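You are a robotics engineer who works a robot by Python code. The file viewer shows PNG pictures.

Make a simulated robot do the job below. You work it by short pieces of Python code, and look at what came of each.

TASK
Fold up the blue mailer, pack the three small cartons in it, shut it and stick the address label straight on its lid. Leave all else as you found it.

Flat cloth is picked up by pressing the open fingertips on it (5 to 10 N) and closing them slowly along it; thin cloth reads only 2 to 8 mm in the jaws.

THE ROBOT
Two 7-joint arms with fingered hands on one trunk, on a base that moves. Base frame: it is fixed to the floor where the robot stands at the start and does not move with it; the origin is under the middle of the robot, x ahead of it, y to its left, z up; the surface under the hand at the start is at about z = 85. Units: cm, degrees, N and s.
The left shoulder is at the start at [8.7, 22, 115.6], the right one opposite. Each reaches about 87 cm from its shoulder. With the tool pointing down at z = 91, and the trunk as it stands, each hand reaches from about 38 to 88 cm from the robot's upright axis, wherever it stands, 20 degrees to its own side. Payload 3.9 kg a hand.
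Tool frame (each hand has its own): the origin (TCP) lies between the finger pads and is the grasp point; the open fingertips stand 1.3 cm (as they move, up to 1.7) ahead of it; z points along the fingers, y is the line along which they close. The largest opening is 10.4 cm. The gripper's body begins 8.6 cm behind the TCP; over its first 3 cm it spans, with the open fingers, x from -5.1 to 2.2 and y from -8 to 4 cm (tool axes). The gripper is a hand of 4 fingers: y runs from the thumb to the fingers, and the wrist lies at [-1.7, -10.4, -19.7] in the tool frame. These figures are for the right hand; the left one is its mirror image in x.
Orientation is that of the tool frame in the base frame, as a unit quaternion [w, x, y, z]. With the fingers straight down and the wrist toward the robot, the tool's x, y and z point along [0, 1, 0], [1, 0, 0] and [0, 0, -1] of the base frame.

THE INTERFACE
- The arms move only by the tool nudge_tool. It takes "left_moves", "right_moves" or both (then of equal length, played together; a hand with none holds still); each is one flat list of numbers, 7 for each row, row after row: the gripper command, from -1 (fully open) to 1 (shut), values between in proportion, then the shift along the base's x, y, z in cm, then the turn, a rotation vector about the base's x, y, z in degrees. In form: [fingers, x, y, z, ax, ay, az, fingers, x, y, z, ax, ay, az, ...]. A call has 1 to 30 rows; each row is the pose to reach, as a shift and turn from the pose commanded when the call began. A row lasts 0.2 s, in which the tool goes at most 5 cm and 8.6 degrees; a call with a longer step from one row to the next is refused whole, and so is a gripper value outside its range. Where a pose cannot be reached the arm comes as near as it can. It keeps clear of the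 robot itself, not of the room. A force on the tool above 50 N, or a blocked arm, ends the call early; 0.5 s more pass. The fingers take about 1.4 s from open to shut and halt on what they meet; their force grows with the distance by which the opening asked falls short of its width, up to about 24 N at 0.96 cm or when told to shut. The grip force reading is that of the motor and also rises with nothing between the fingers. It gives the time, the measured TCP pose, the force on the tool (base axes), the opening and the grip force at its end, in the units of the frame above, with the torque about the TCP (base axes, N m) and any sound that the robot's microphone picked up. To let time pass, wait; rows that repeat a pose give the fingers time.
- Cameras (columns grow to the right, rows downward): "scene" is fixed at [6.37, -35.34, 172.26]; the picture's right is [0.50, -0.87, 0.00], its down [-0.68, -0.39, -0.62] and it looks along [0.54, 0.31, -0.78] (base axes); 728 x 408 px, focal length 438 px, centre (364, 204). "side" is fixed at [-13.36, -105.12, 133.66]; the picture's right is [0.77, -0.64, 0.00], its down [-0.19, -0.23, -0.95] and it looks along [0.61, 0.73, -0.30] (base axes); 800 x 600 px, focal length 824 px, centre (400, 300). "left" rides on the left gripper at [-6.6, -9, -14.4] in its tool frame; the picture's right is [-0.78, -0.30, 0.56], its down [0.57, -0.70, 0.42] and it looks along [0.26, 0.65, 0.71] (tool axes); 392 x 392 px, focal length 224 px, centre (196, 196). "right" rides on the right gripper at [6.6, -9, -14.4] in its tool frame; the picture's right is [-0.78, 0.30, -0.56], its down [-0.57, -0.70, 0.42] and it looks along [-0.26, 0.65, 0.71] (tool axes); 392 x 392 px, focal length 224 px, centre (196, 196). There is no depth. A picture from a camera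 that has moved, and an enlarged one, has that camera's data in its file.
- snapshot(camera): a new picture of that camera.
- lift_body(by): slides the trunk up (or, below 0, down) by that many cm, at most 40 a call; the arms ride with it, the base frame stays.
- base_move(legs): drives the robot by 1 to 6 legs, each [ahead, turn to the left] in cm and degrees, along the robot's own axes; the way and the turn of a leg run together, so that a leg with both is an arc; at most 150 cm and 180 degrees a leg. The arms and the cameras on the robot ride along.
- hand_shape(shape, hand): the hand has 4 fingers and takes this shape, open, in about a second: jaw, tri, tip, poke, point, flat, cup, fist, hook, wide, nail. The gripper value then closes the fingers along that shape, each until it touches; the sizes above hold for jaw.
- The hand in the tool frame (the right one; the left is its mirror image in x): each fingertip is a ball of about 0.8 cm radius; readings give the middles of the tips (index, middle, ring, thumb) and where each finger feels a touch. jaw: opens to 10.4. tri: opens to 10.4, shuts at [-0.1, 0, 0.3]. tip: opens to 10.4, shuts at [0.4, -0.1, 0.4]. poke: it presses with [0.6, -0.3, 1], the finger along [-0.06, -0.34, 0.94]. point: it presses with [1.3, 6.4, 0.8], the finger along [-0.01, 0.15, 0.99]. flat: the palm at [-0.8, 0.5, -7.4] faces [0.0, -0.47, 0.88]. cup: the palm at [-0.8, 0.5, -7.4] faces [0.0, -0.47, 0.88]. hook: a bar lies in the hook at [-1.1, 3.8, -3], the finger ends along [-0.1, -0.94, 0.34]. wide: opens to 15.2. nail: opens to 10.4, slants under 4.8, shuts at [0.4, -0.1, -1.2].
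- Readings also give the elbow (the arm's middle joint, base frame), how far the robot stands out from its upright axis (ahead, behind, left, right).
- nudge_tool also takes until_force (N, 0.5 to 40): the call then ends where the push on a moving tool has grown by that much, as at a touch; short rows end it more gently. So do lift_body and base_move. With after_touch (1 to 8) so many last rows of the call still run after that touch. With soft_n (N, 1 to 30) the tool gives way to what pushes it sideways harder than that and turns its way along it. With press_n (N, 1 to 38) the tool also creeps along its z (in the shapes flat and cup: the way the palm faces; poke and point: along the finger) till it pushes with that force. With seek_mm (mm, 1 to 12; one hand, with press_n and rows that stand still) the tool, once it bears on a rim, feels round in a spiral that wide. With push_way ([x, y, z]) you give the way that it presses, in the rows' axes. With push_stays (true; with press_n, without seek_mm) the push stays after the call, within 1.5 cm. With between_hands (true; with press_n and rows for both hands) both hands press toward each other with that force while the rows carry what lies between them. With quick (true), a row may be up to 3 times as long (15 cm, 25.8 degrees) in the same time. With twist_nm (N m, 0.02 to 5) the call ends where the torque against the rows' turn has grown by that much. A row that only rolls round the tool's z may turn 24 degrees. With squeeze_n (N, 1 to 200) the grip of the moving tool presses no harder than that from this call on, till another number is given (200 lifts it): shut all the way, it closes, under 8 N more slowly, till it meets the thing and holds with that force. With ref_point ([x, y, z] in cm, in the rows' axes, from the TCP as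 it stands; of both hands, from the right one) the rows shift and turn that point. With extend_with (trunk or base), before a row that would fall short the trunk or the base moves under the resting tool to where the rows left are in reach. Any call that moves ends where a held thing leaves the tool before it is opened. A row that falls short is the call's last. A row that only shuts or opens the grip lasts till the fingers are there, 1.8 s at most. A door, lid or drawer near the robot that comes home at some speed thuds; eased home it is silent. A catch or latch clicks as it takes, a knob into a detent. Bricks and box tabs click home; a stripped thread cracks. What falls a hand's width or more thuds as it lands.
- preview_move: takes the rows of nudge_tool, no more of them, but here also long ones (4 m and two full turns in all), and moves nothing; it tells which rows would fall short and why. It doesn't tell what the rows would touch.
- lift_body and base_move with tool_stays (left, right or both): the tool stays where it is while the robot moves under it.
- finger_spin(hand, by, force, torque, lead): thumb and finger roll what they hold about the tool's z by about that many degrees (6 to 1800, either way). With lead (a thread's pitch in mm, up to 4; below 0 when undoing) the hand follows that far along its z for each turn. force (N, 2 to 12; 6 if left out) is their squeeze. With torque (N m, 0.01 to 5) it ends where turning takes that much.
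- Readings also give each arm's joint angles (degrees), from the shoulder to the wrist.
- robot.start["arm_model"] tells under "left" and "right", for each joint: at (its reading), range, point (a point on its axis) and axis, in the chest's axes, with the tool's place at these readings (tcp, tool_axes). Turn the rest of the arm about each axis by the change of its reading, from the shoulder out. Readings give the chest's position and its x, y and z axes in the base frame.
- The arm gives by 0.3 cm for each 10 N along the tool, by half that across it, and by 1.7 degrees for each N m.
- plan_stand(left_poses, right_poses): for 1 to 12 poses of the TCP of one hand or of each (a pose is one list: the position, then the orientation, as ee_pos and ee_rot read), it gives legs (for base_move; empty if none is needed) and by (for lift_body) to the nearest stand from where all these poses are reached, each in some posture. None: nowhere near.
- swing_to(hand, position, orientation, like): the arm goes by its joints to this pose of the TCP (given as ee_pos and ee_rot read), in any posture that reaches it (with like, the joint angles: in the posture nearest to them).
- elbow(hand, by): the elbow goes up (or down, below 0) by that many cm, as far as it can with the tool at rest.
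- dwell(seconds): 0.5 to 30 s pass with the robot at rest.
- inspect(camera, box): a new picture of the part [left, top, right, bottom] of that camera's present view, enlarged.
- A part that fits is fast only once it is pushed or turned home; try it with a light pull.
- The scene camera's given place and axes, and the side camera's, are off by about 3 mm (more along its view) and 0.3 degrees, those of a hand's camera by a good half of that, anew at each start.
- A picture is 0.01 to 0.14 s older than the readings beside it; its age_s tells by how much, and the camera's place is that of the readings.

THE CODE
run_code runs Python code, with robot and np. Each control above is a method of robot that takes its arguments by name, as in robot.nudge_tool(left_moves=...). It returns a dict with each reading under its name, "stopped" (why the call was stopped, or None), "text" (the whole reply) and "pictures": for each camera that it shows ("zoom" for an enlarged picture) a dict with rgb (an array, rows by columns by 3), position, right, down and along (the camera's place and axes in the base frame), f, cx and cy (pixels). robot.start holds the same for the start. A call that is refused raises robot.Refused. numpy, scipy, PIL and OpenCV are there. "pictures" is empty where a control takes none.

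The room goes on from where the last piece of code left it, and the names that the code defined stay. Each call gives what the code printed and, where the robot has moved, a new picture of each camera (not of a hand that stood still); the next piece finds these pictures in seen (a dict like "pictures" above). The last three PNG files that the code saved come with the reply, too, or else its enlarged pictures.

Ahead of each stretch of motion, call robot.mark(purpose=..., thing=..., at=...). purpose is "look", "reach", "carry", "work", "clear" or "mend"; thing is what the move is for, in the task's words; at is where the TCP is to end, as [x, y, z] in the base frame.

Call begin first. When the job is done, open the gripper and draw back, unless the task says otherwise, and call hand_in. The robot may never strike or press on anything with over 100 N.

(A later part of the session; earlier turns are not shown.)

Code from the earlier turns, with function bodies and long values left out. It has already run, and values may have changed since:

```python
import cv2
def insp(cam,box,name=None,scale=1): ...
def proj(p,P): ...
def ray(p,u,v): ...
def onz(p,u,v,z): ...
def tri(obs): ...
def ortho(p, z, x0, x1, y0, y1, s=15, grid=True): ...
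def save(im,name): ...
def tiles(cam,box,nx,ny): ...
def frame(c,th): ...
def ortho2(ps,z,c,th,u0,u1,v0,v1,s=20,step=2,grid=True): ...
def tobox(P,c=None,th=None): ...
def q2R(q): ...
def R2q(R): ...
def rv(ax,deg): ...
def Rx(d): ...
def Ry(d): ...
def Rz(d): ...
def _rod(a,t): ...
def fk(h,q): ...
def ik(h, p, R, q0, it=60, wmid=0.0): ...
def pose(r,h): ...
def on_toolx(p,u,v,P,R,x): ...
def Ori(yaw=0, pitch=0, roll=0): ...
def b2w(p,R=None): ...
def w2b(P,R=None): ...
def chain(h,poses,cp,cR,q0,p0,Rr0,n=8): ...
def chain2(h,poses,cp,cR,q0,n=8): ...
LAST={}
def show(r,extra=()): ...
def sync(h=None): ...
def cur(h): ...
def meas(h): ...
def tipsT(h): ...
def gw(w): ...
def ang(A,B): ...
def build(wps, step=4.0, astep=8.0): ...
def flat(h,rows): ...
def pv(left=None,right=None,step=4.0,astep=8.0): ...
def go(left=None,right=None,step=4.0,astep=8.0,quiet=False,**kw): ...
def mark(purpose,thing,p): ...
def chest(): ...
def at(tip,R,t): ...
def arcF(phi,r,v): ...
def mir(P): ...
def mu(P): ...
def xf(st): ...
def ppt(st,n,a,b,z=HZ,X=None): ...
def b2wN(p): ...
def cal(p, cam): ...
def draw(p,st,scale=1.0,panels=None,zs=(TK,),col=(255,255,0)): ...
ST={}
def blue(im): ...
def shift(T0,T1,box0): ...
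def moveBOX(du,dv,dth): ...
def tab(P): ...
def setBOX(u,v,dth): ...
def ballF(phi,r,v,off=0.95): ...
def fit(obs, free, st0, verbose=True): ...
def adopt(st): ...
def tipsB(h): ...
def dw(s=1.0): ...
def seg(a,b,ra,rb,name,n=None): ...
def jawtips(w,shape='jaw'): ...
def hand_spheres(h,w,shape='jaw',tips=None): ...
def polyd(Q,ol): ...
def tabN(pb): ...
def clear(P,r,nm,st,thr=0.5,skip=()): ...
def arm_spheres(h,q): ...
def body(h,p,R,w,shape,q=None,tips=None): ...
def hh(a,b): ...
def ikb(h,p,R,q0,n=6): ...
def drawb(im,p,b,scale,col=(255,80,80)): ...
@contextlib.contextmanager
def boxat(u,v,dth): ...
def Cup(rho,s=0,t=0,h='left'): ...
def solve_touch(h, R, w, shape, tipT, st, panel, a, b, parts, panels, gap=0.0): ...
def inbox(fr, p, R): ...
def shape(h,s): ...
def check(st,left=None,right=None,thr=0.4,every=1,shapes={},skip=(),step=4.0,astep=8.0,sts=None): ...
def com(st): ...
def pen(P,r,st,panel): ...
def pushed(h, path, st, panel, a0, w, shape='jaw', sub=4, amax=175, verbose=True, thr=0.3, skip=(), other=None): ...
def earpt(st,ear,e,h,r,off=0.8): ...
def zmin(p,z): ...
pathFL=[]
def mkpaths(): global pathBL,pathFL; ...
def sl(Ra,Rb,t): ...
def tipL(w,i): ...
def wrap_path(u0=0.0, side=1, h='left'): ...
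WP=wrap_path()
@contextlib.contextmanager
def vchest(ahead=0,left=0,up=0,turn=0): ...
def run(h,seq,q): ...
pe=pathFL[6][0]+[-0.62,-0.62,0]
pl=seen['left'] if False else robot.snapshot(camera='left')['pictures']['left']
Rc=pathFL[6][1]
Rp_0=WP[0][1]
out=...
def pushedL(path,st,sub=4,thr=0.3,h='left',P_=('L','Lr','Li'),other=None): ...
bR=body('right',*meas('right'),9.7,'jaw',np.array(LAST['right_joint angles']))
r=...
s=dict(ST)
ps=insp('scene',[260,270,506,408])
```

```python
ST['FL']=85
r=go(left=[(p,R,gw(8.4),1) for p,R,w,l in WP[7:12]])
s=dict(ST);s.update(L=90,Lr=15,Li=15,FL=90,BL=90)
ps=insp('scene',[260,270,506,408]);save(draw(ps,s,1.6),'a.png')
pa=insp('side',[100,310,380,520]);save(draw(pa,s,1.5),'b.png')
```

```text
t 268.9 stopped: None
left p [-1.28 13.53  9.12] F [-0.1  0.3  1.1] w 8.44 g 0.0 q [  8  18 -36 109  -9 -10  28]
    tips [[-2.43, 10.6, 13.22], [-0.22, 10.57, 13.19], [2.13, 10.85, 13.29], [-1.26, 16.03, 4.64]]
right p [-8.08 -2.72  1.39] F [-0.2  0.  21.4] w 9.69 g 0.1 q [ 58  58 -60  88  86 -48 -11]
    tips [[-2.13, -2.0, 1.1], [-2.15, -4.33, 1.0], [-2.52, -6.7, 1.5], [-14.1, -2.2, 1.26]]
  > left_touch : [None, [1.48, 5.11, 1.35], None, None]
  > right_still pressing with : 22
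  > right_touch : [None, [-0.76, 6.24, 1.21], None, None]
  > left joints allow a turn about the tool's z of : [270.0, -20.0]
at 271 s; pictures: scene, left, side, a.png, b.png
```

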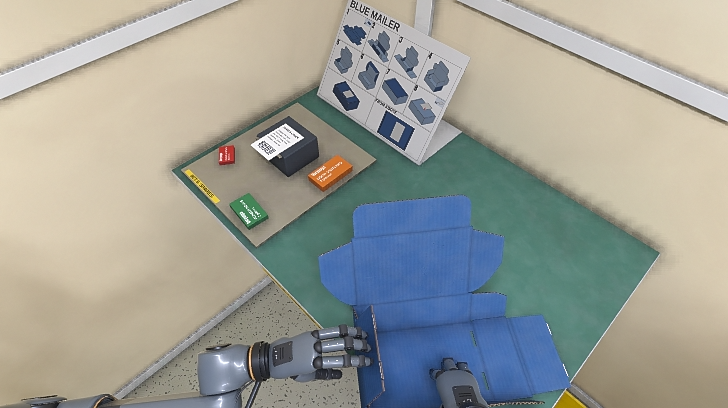

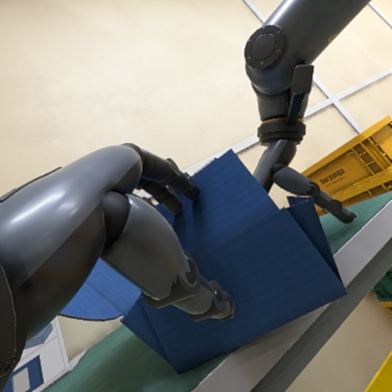

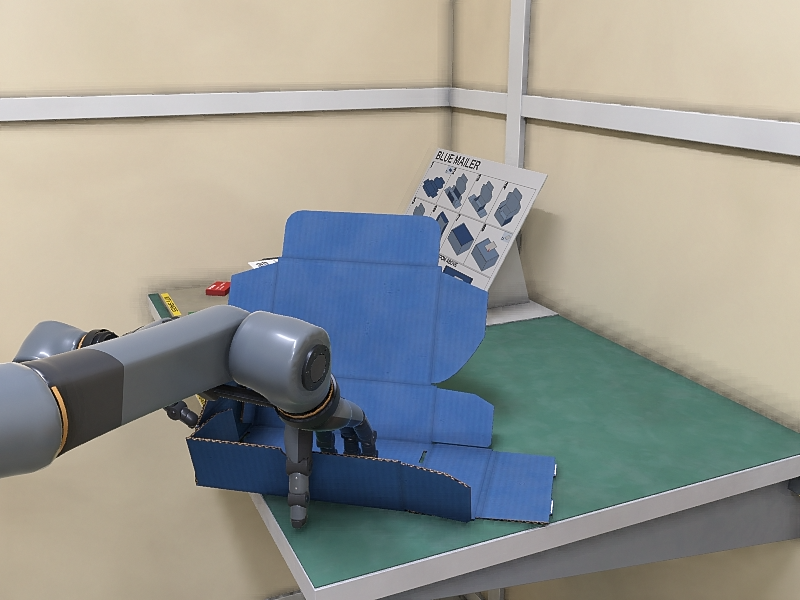

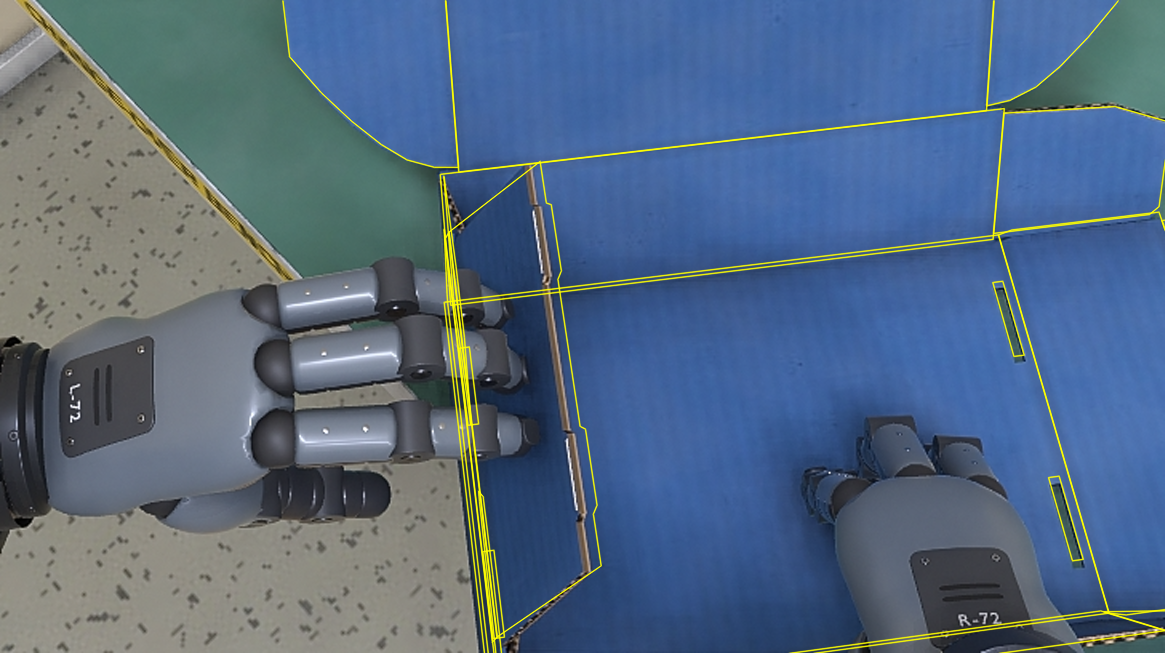

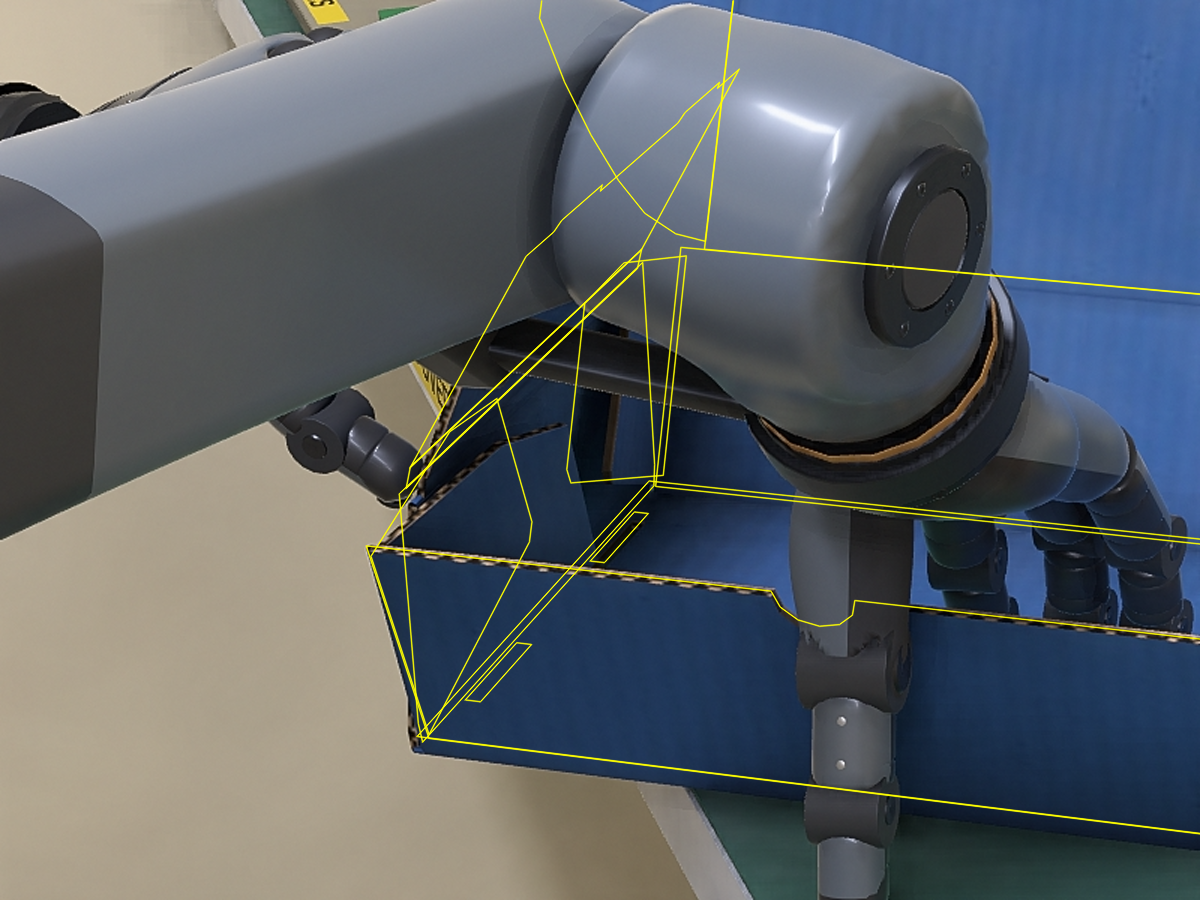

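```python
mark('work','blue mailer left inner wall (roll it over the ears)',WP[-1][0])
r=go(left=[(p,R,gw(w),1 if i<2 else 2) for i,(p,R,w,l) in enumerate(WP[12:16])])
s=dict(ST);s.update(L=90,Lr=45,Li=45,FL=90,BL=90)
ps=insp('scene',[260,270,506,408]);save(draw(ps,s,1.6),'a.png')
pa=insp('side',[100,310,380,520]);save(draw(pa,s,1.5),'b.png')
pr=robot.snapshot(camera='right')['pictures']['right'];save(draw(pr,s,2.5),'c.png')
```

```text
t 274.1 stopped: None
left p [-1.33 10.4   6.67] F [1.  2.4 6. ] w 6.38 g 0.0 q [ 22  24 -43 106   0 -28  34]
    tips [[-2.42, 7.11, 9.19], [-0.22, 6.9, 9.25], [2.01, 7.48, 9.2], [-1.31, 12.85, 4.03]]
right p [-8.06 -2.71  1.37] F [ 1.  -1.5 20.4] w 9.67 g 0.0 q [ 58  58 -60  88  85 -48 -11]
    tips [[-2.11, -1.99, 1.07], [-2.13, -4.32, 0.97], [-2.5, -6.7, 1.46], [-14.08, -2.19, 1.26]]
  > left_touch : [[-0.99, 3.78, 0.97], [1.32, 4.43, 1.3], None, None]
  > right_still pressing with : 22
  > right_touch : [None, [-0.78, 6.3, 1.17], None, None]
  > left joints allow a turn about the tool's z of : [210.0, -30.0]
at 278 s; pictures: scene, left, side, a.png, b.png, c.png
```

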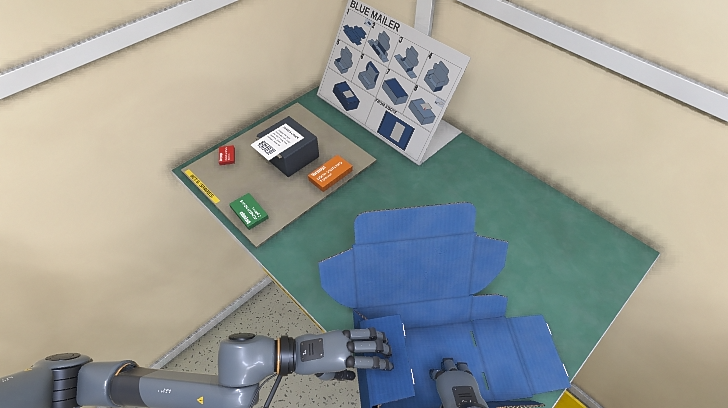

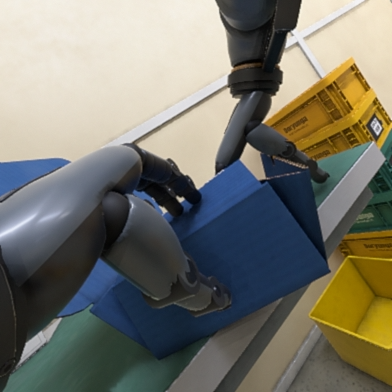

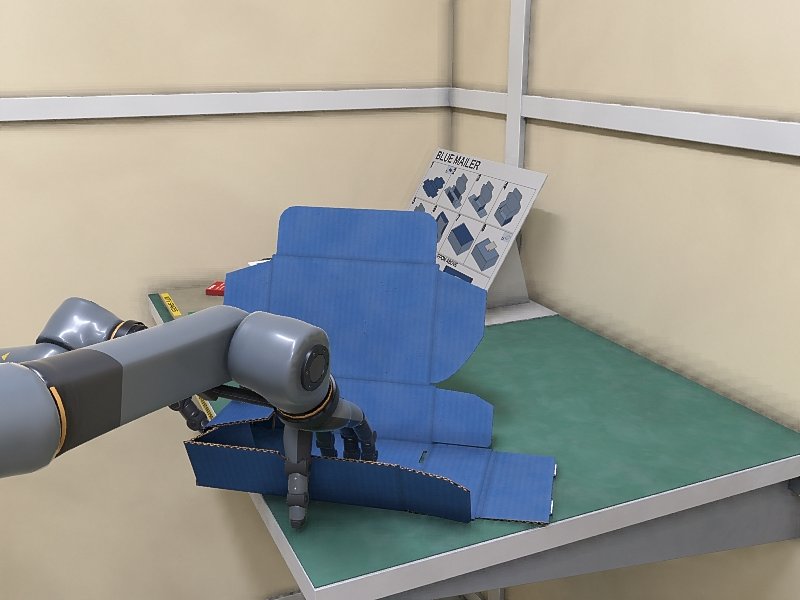

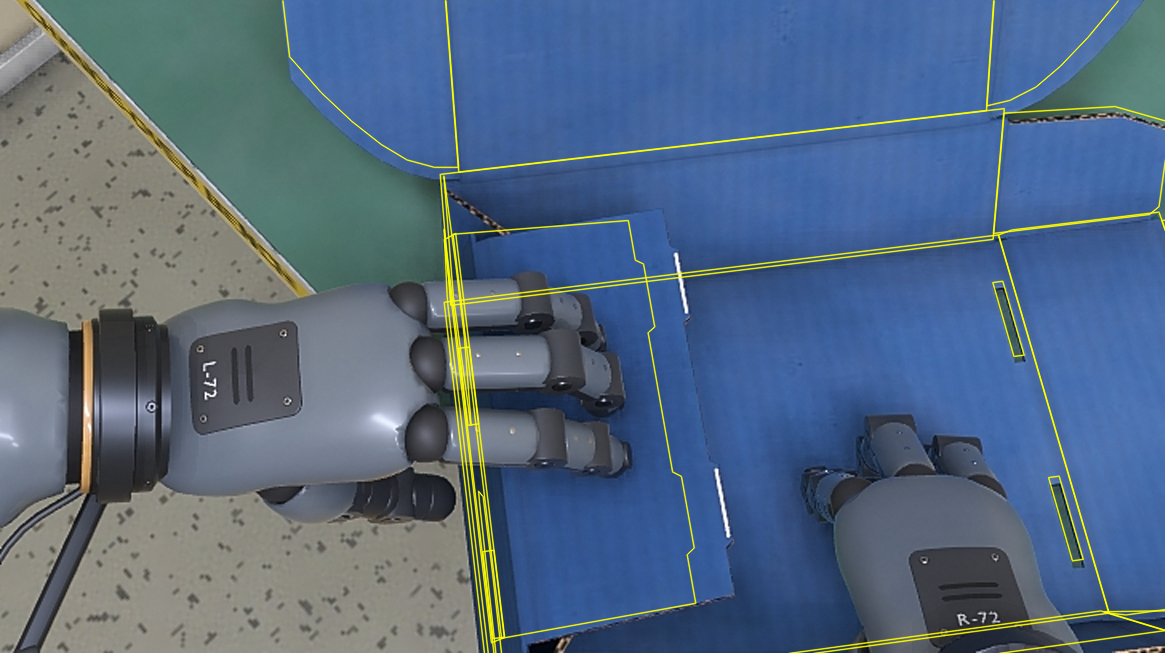

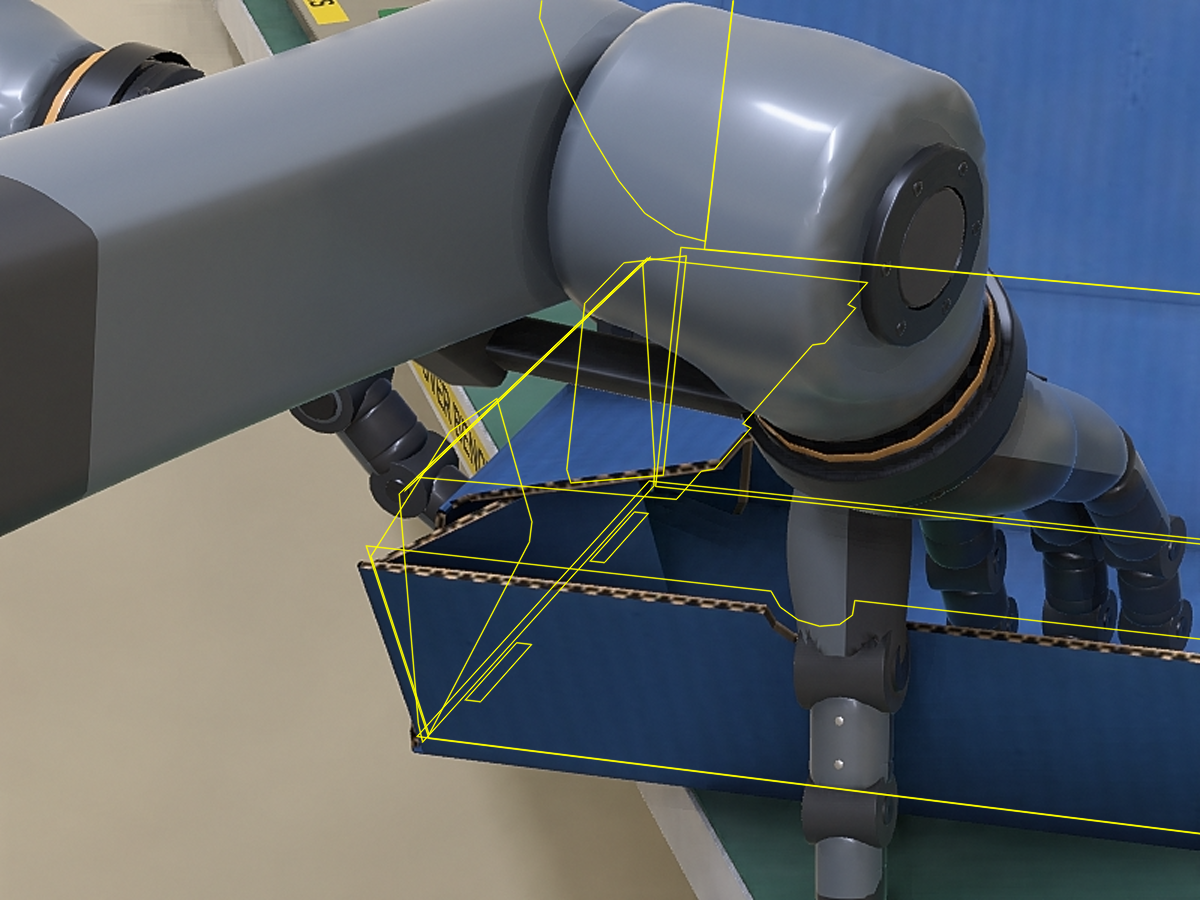

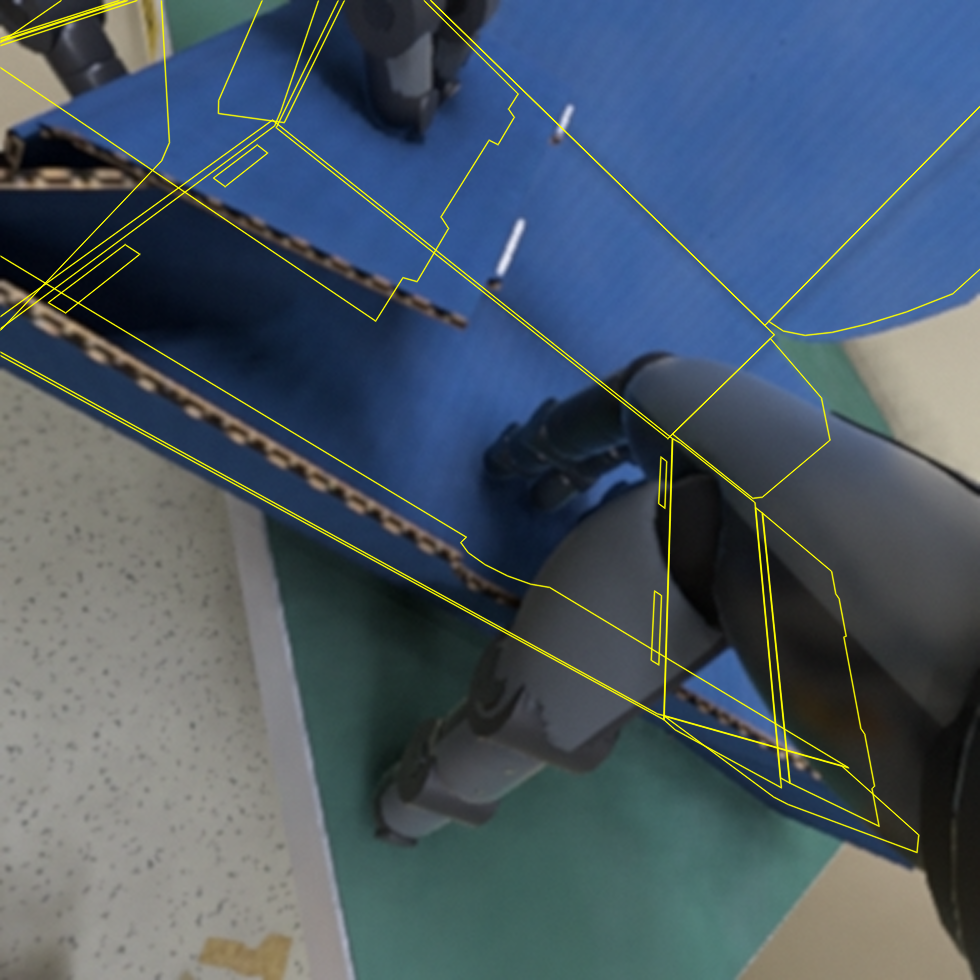

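```python
ps=insp('scene',[310,295,450,408]);save(ps['rgb'],'a.png');print(ps['rgb'].shape)
pa=insp('side',[170,385,330,505]);save(cv2.resize(pa['rgb'],None,fx=1.5,fy=1.5,interpolation=cv2.INTER_CUBIC),'b.png')
pl=insp('left',[70,120,350,400-8]);save(cv2.resize(pl['rgb'],None,fx=2.5,fy=2.5,interpolation=cv2.INTER_CUBIC),'c.png');print(pl['rgb'].shape)
```

```text
(408, 728, 3)
(392, 392, 3)
at 282 s; pictures: a.png, b.png, c.png
```

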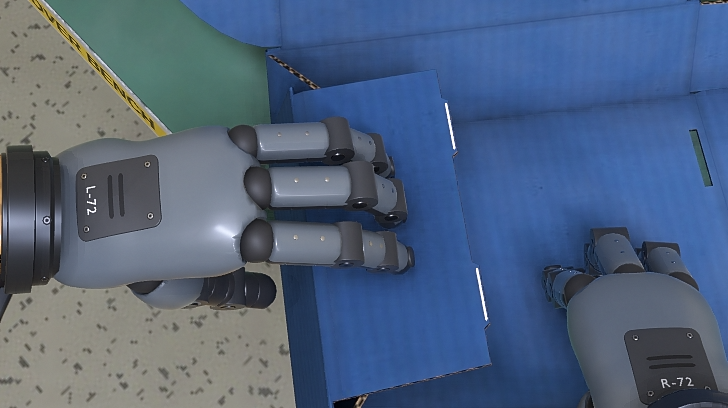

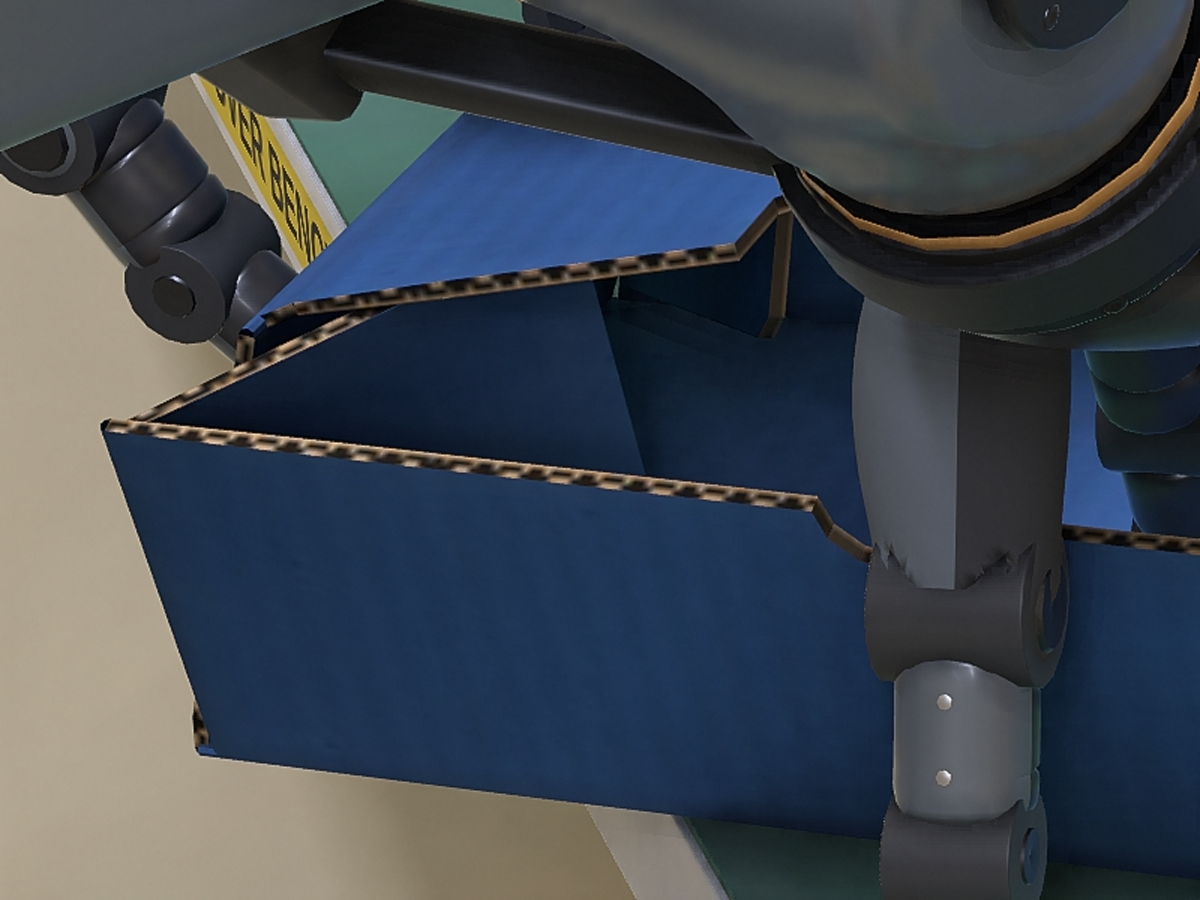

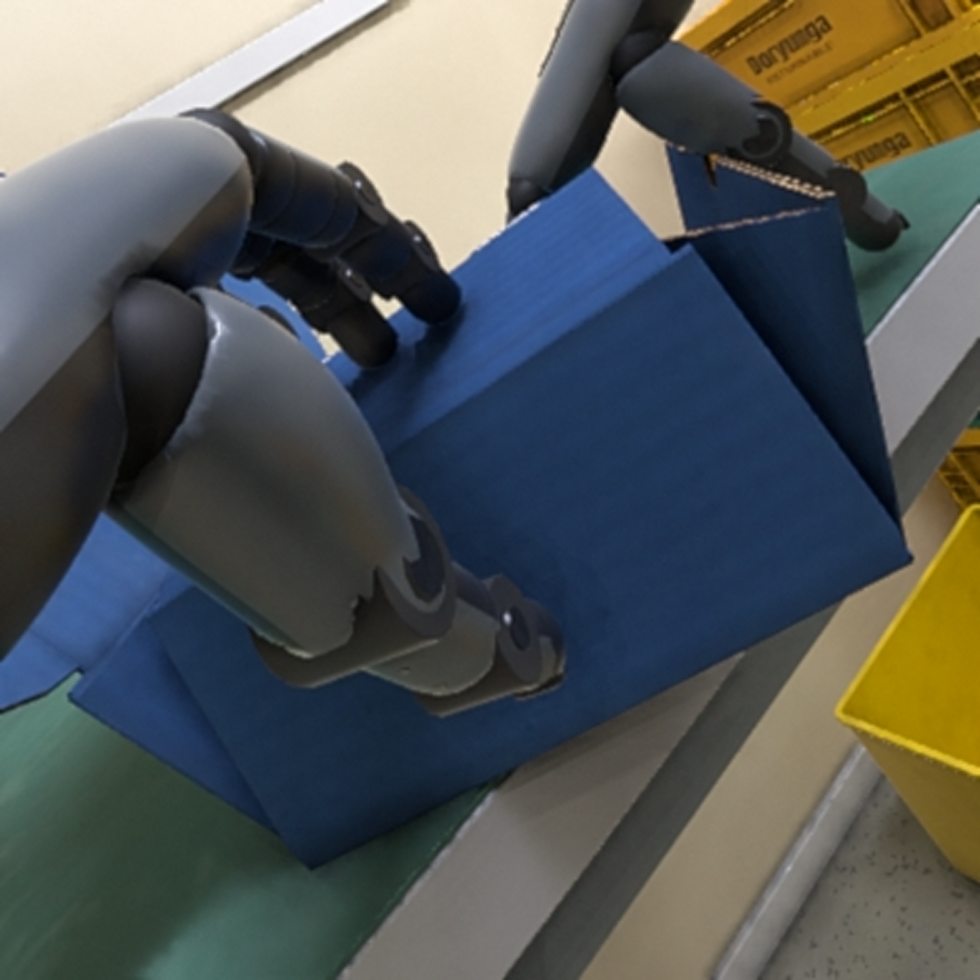

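```python
obs=[(ps,1,436,70,'Li',7.4,27.55,0),(ps,1,491,364,'Li',-7.4,27.55,0),(ps,1,290,90,'L',8.1,19.75,0),(ps,1,267,50,'B',15.35,12.08,0.1),
(pa,1.5,104,425,'F',-15.3,12.08,0.1),(pa,1.5,248,332,'L',-8.1,19.75,0.15),(pa,1.5,737,252,'Li',-7.4,27.55,0.15),(pa,1.5,295,308,'Li',-7.7,20.42,0.15),(pa,1.5,780,320,'BL',8.7,19.6,0.15),(pa,1.5,818,498,'F',-15.3,1.1,0.15),(pa,1.5,597,285,'FL',-13.5,19.6,0.3),
(pl,2.5,692,245,'L',-8.1,19.75,0),(pl,2.5,912,560,'L',-7.95,12.35,0),(pl,2.5,312,868,'L',7.95,12.35,0),(pl,2.5,148,622,'L',8.1,19.75,0),(pl,2.5,597,168,'Li',-7.4,27.55,0),(pl,2.5,838,200,'F',-15.3,12.08,0),(pl,2.5,72,700,'B',15.35,12.08,0)]
s0=dict(ST);s0.update(L=97,Lr=40,Li=40,FL=125,BL=135,F=65,B=72)
st=fit(obs,['L','Lr','Li','FL','BL','F','B'],s0)
pn=['base','F','B','FL','BL','L','Lr','Li']
save(draw(ps,st,1.6,pn),'a.png');save(draw(pa,st,1.5,pn),'b.png');save(draw(pl,st,2.5,pn),'c.png')
for e,sg in(('FL',-1),('BL',1)):
    print(e,[np.round(ppt(st,e,sg*a,b),2).tolist() for a,b in[(15.1,12.08),(14.75,17),(13.5,19.6),(8.7,19.6)]])
print('Li',[np.round(ppt(st,'Li',0,b,0.3),2).tolist() for b in(20.42,27.55)])
```

```text
{'L': 100.6, 'Lr': 80.51, 'Li': -13.8, 'FL': 136.4, 'BL': 131.8, 'F': 68.56, 'B': 73.09} res [0.26 0.23 0.37 0.08 0.14 0.22 0.09 0.13 0.06 0.08 0.15 0.1  0.28 0.55 0.42 0.11 0.2  0.3 ]
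FL [[-10.56, 12.08, 6.81], [-7.28, 8.52, 7.72], [-5.15, 6.63, 7.21], [-3.4, 6.63, 2.74]]
BL [[10.03, 12.08, 6.99], [6.42, 8.8, 7.72], [4.2, 7.07, 7.09], [2.8, 7.07, 2.5]]
Li [[0.0, 10.29, 7.26], [0.0, 3.33, 8.83]]
at 282 s; pictures: a.png, b.png, c.png
```

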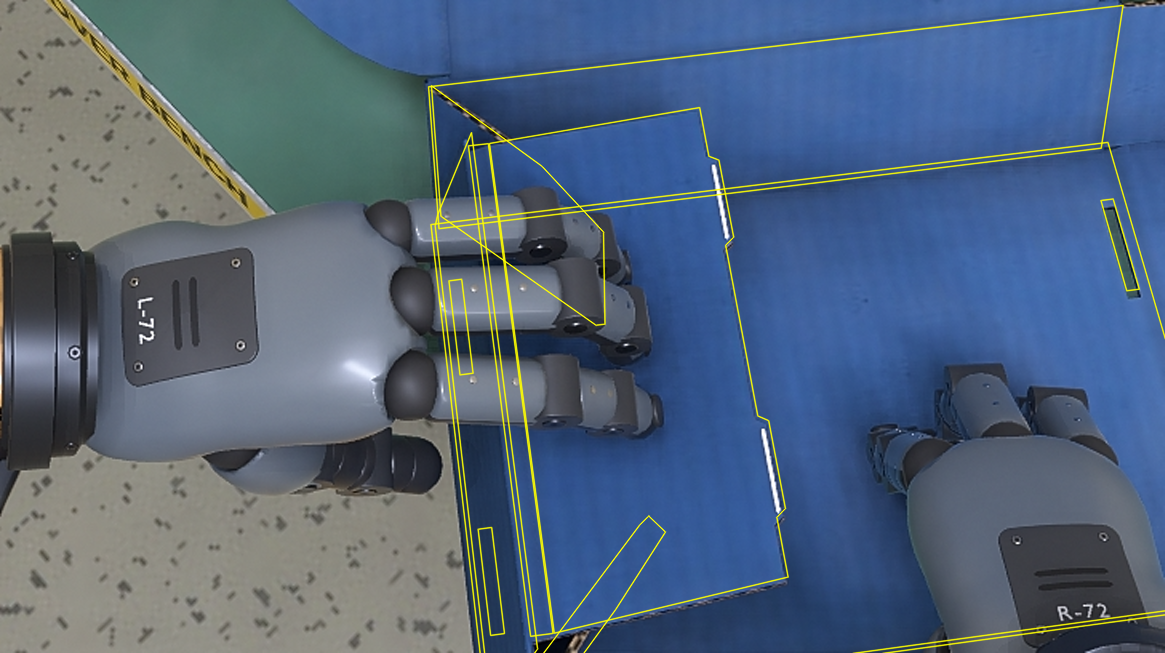

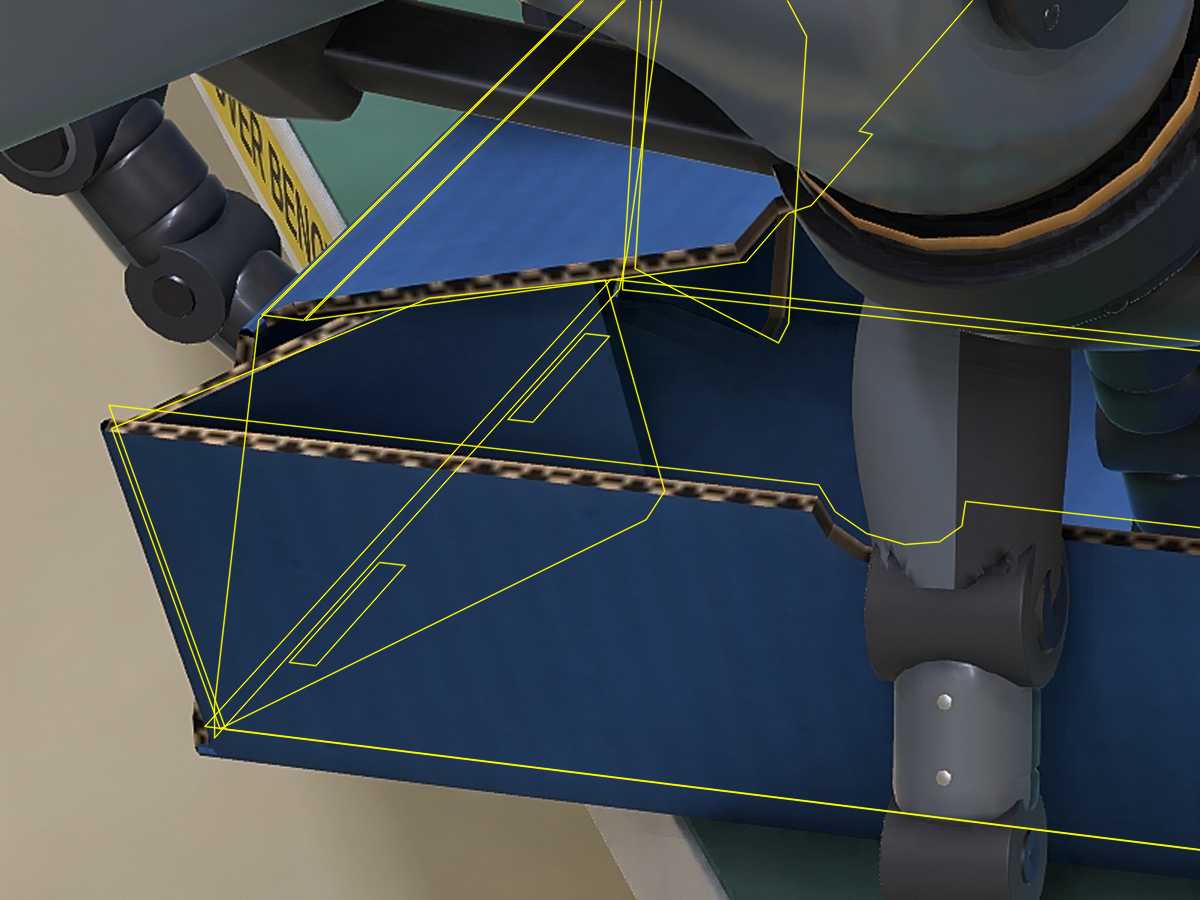

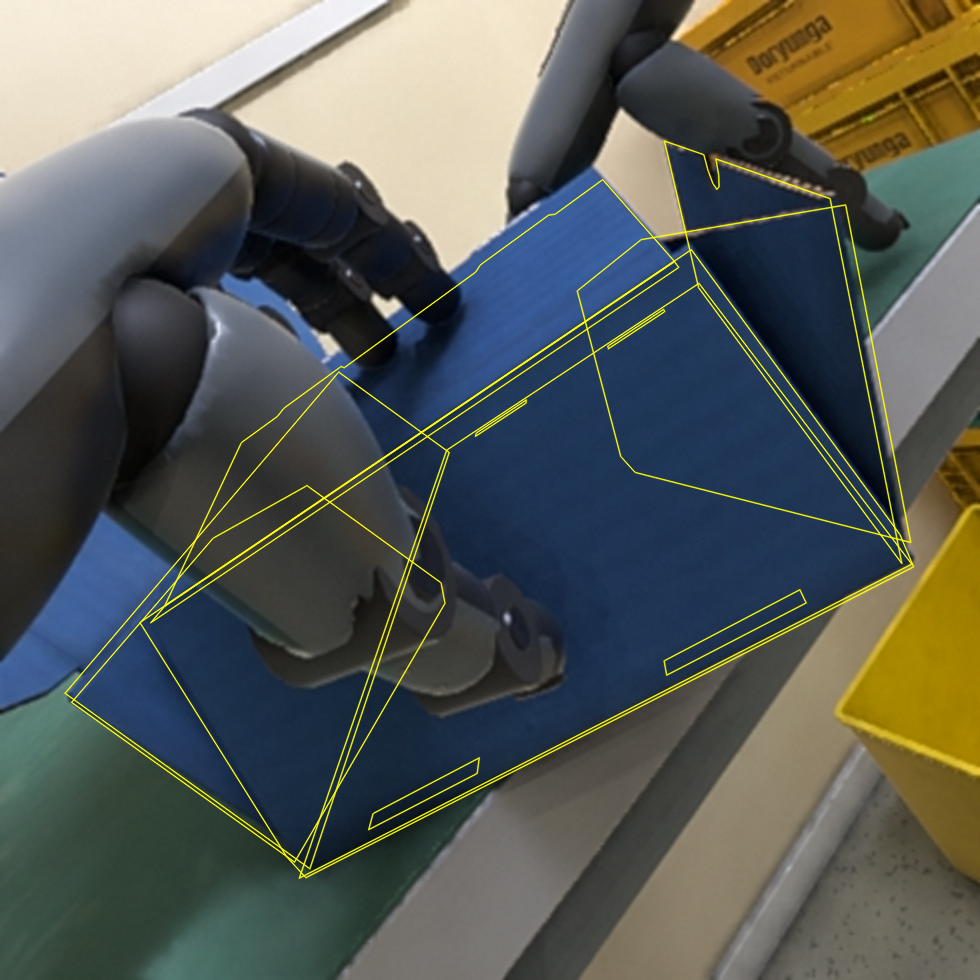

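```python
ST.update(L=100,Lr=45,Li=22,FL=135,BL=132,F=67,B=73)
p,R=cur('left')
mark('mend','blue mailer left side wall (bring it back upright)',p+[0,1.4,0.35])
r=go(left=[(p+[0,1.4,0.35],R,None,3)])
def views(s,pn=None):
    global ps,pa,pl
    pn=pn or ['base','F','B','FL','BL','L','Lr','Li']
    ps=insp('scene',[290,290,500,408]);pa=insp('side',[170,385,330,505]);pl=insp('left',[70,112,350,392])
    for p_,sc,n in((ps,1.6,'a'),(pa,1.5,'b'),(pl,2.5,'c')):
        save(draw(p_,s,sc,pn) if s else cv2.resize(p_['rgb'],None,fx=sc,fy=sc,interpolation=cv2.INTER_CUBIC),n+'.png')
views(None)
```

```text
ended early/short in chunk 0
t 283.6 stopped: stopped in row 2 (left hand): the held thing left the tool; the commanded pose is now the measured one
left p [-1.26 10.41  6.62] F [0.7 0.7 3.6] w 7.39 g 0.0 q [ 22  24 -43 106  -1 -28  34]
    tips [[-2.39, 6.91, 9.27], [-0.15, 6.96, 9.29], [1.98, 7.14, 9.52], [-1.18, 13.49, 3.38]]
right p [-8.05 -2.72  1.36] F [ 0.6 -0.1 21.3] w 9.69 g 0.0 q [ 58  58 -60  88  85 -48 -11]
    tips [[-2.1, -2.0, 1.08], [-2.12, -4.34, 0.98], [-2.5, -6.71, 1.48], [-14.07, -2.19, 1.22]]
  > left_touch : [None, [1.34, 4.26, 1.32], None, None]
  > right_still pressing with : 22
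  > right_touch : [None, [-0.76, 6.37, 1.14], None, None]
  > left joints allow a turn about the tool's z of : [210.0, -30.0]
  > stopped in row 2 (left hand) : the held thing left the tool; the commanded pose is now the measured one
at 286 s; pictures: scene, side, a.png, b.png, c.png
```

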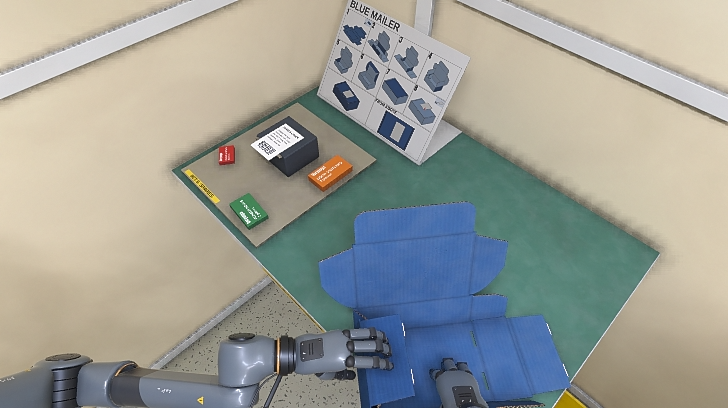

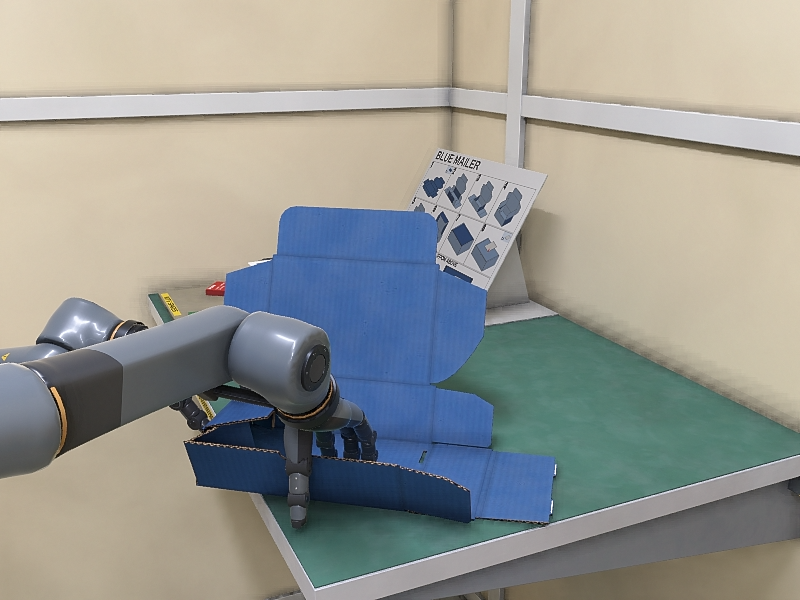

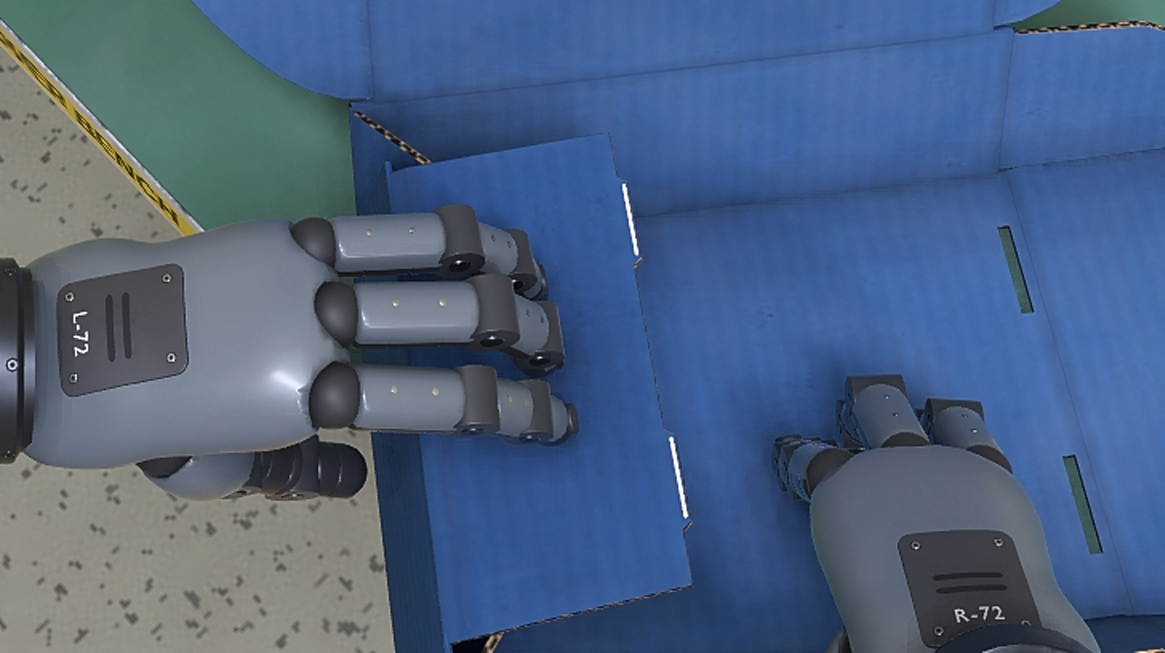

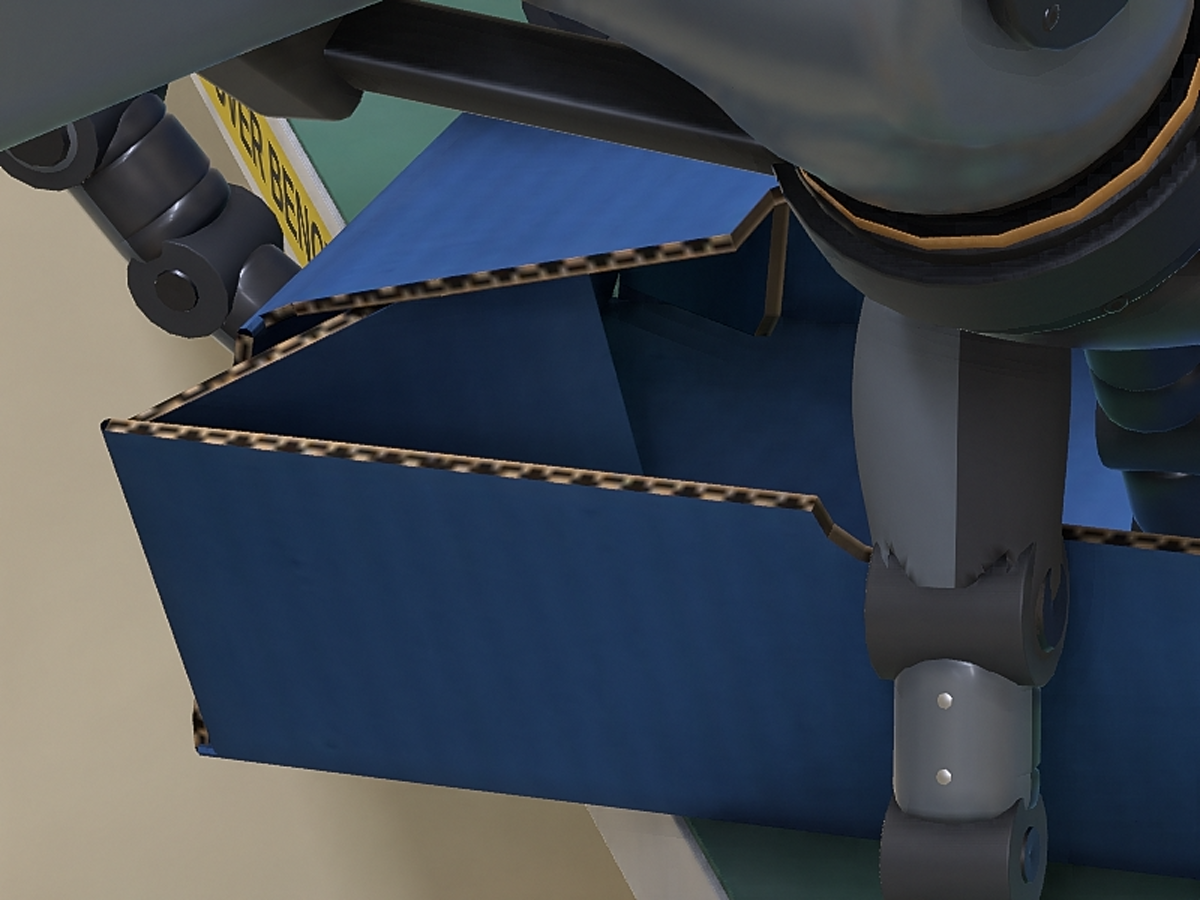

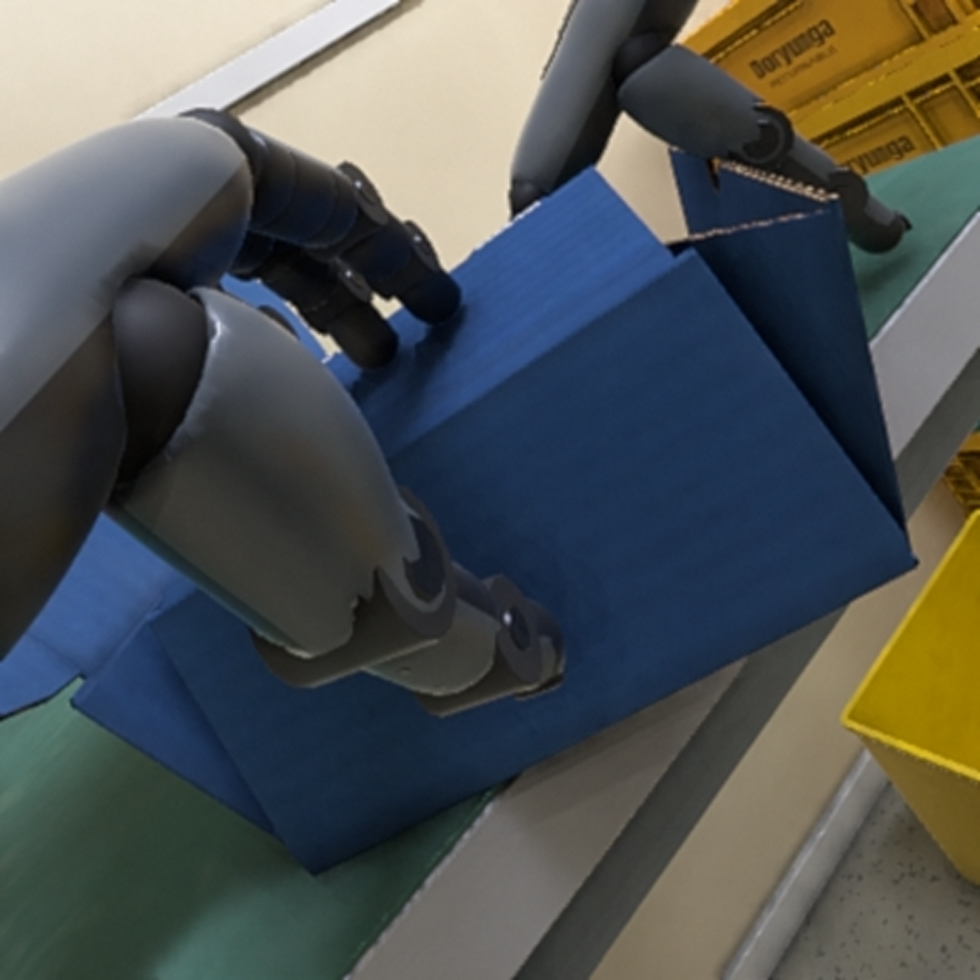

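```python
p,R=cur('left')
r=go(left=[(p+[0,1.35,0.1],R,None,3)])
views(None)
```

```text
t 288.9 stopped: None
left p [-1.35 11.8   6.82] F [ 0.1 -0.8  3.8] w 7.54 g 0.0 q [ 20  26 -43 109  -1 -28  34]
    tips [[-2.47, 8.29, 9.47], [-0.16, 8.15, 9.63], [1.9, 8.54, 9.71], [-1.28, 14.88, 3.58]]
right p [-8.06 -2.72  1.38] F [ 0.6 -1.2 21.7] w 9.64 g 0.1 q [ 58  58 -60  88  85 -48 -11]
    tips [[-2.11, -2.0, 1.12], [-2.13, -4.34, 1.02], [-2.51, -6.71, 1.51], [-14.01, -2.16, 1.23]]
  > left_touch : [None, [1.17, 4.59, 1.21], None, None]
  > right_still pressing with : 22
  > right_touch : [None, [-0.83, 6.33, 1.31], None, None]
  > left joints allow a turn about the tool's z of : [210.0, -40.0]
at 291 s; pictures: scene, left, side, a.png, b.png, c.png
```

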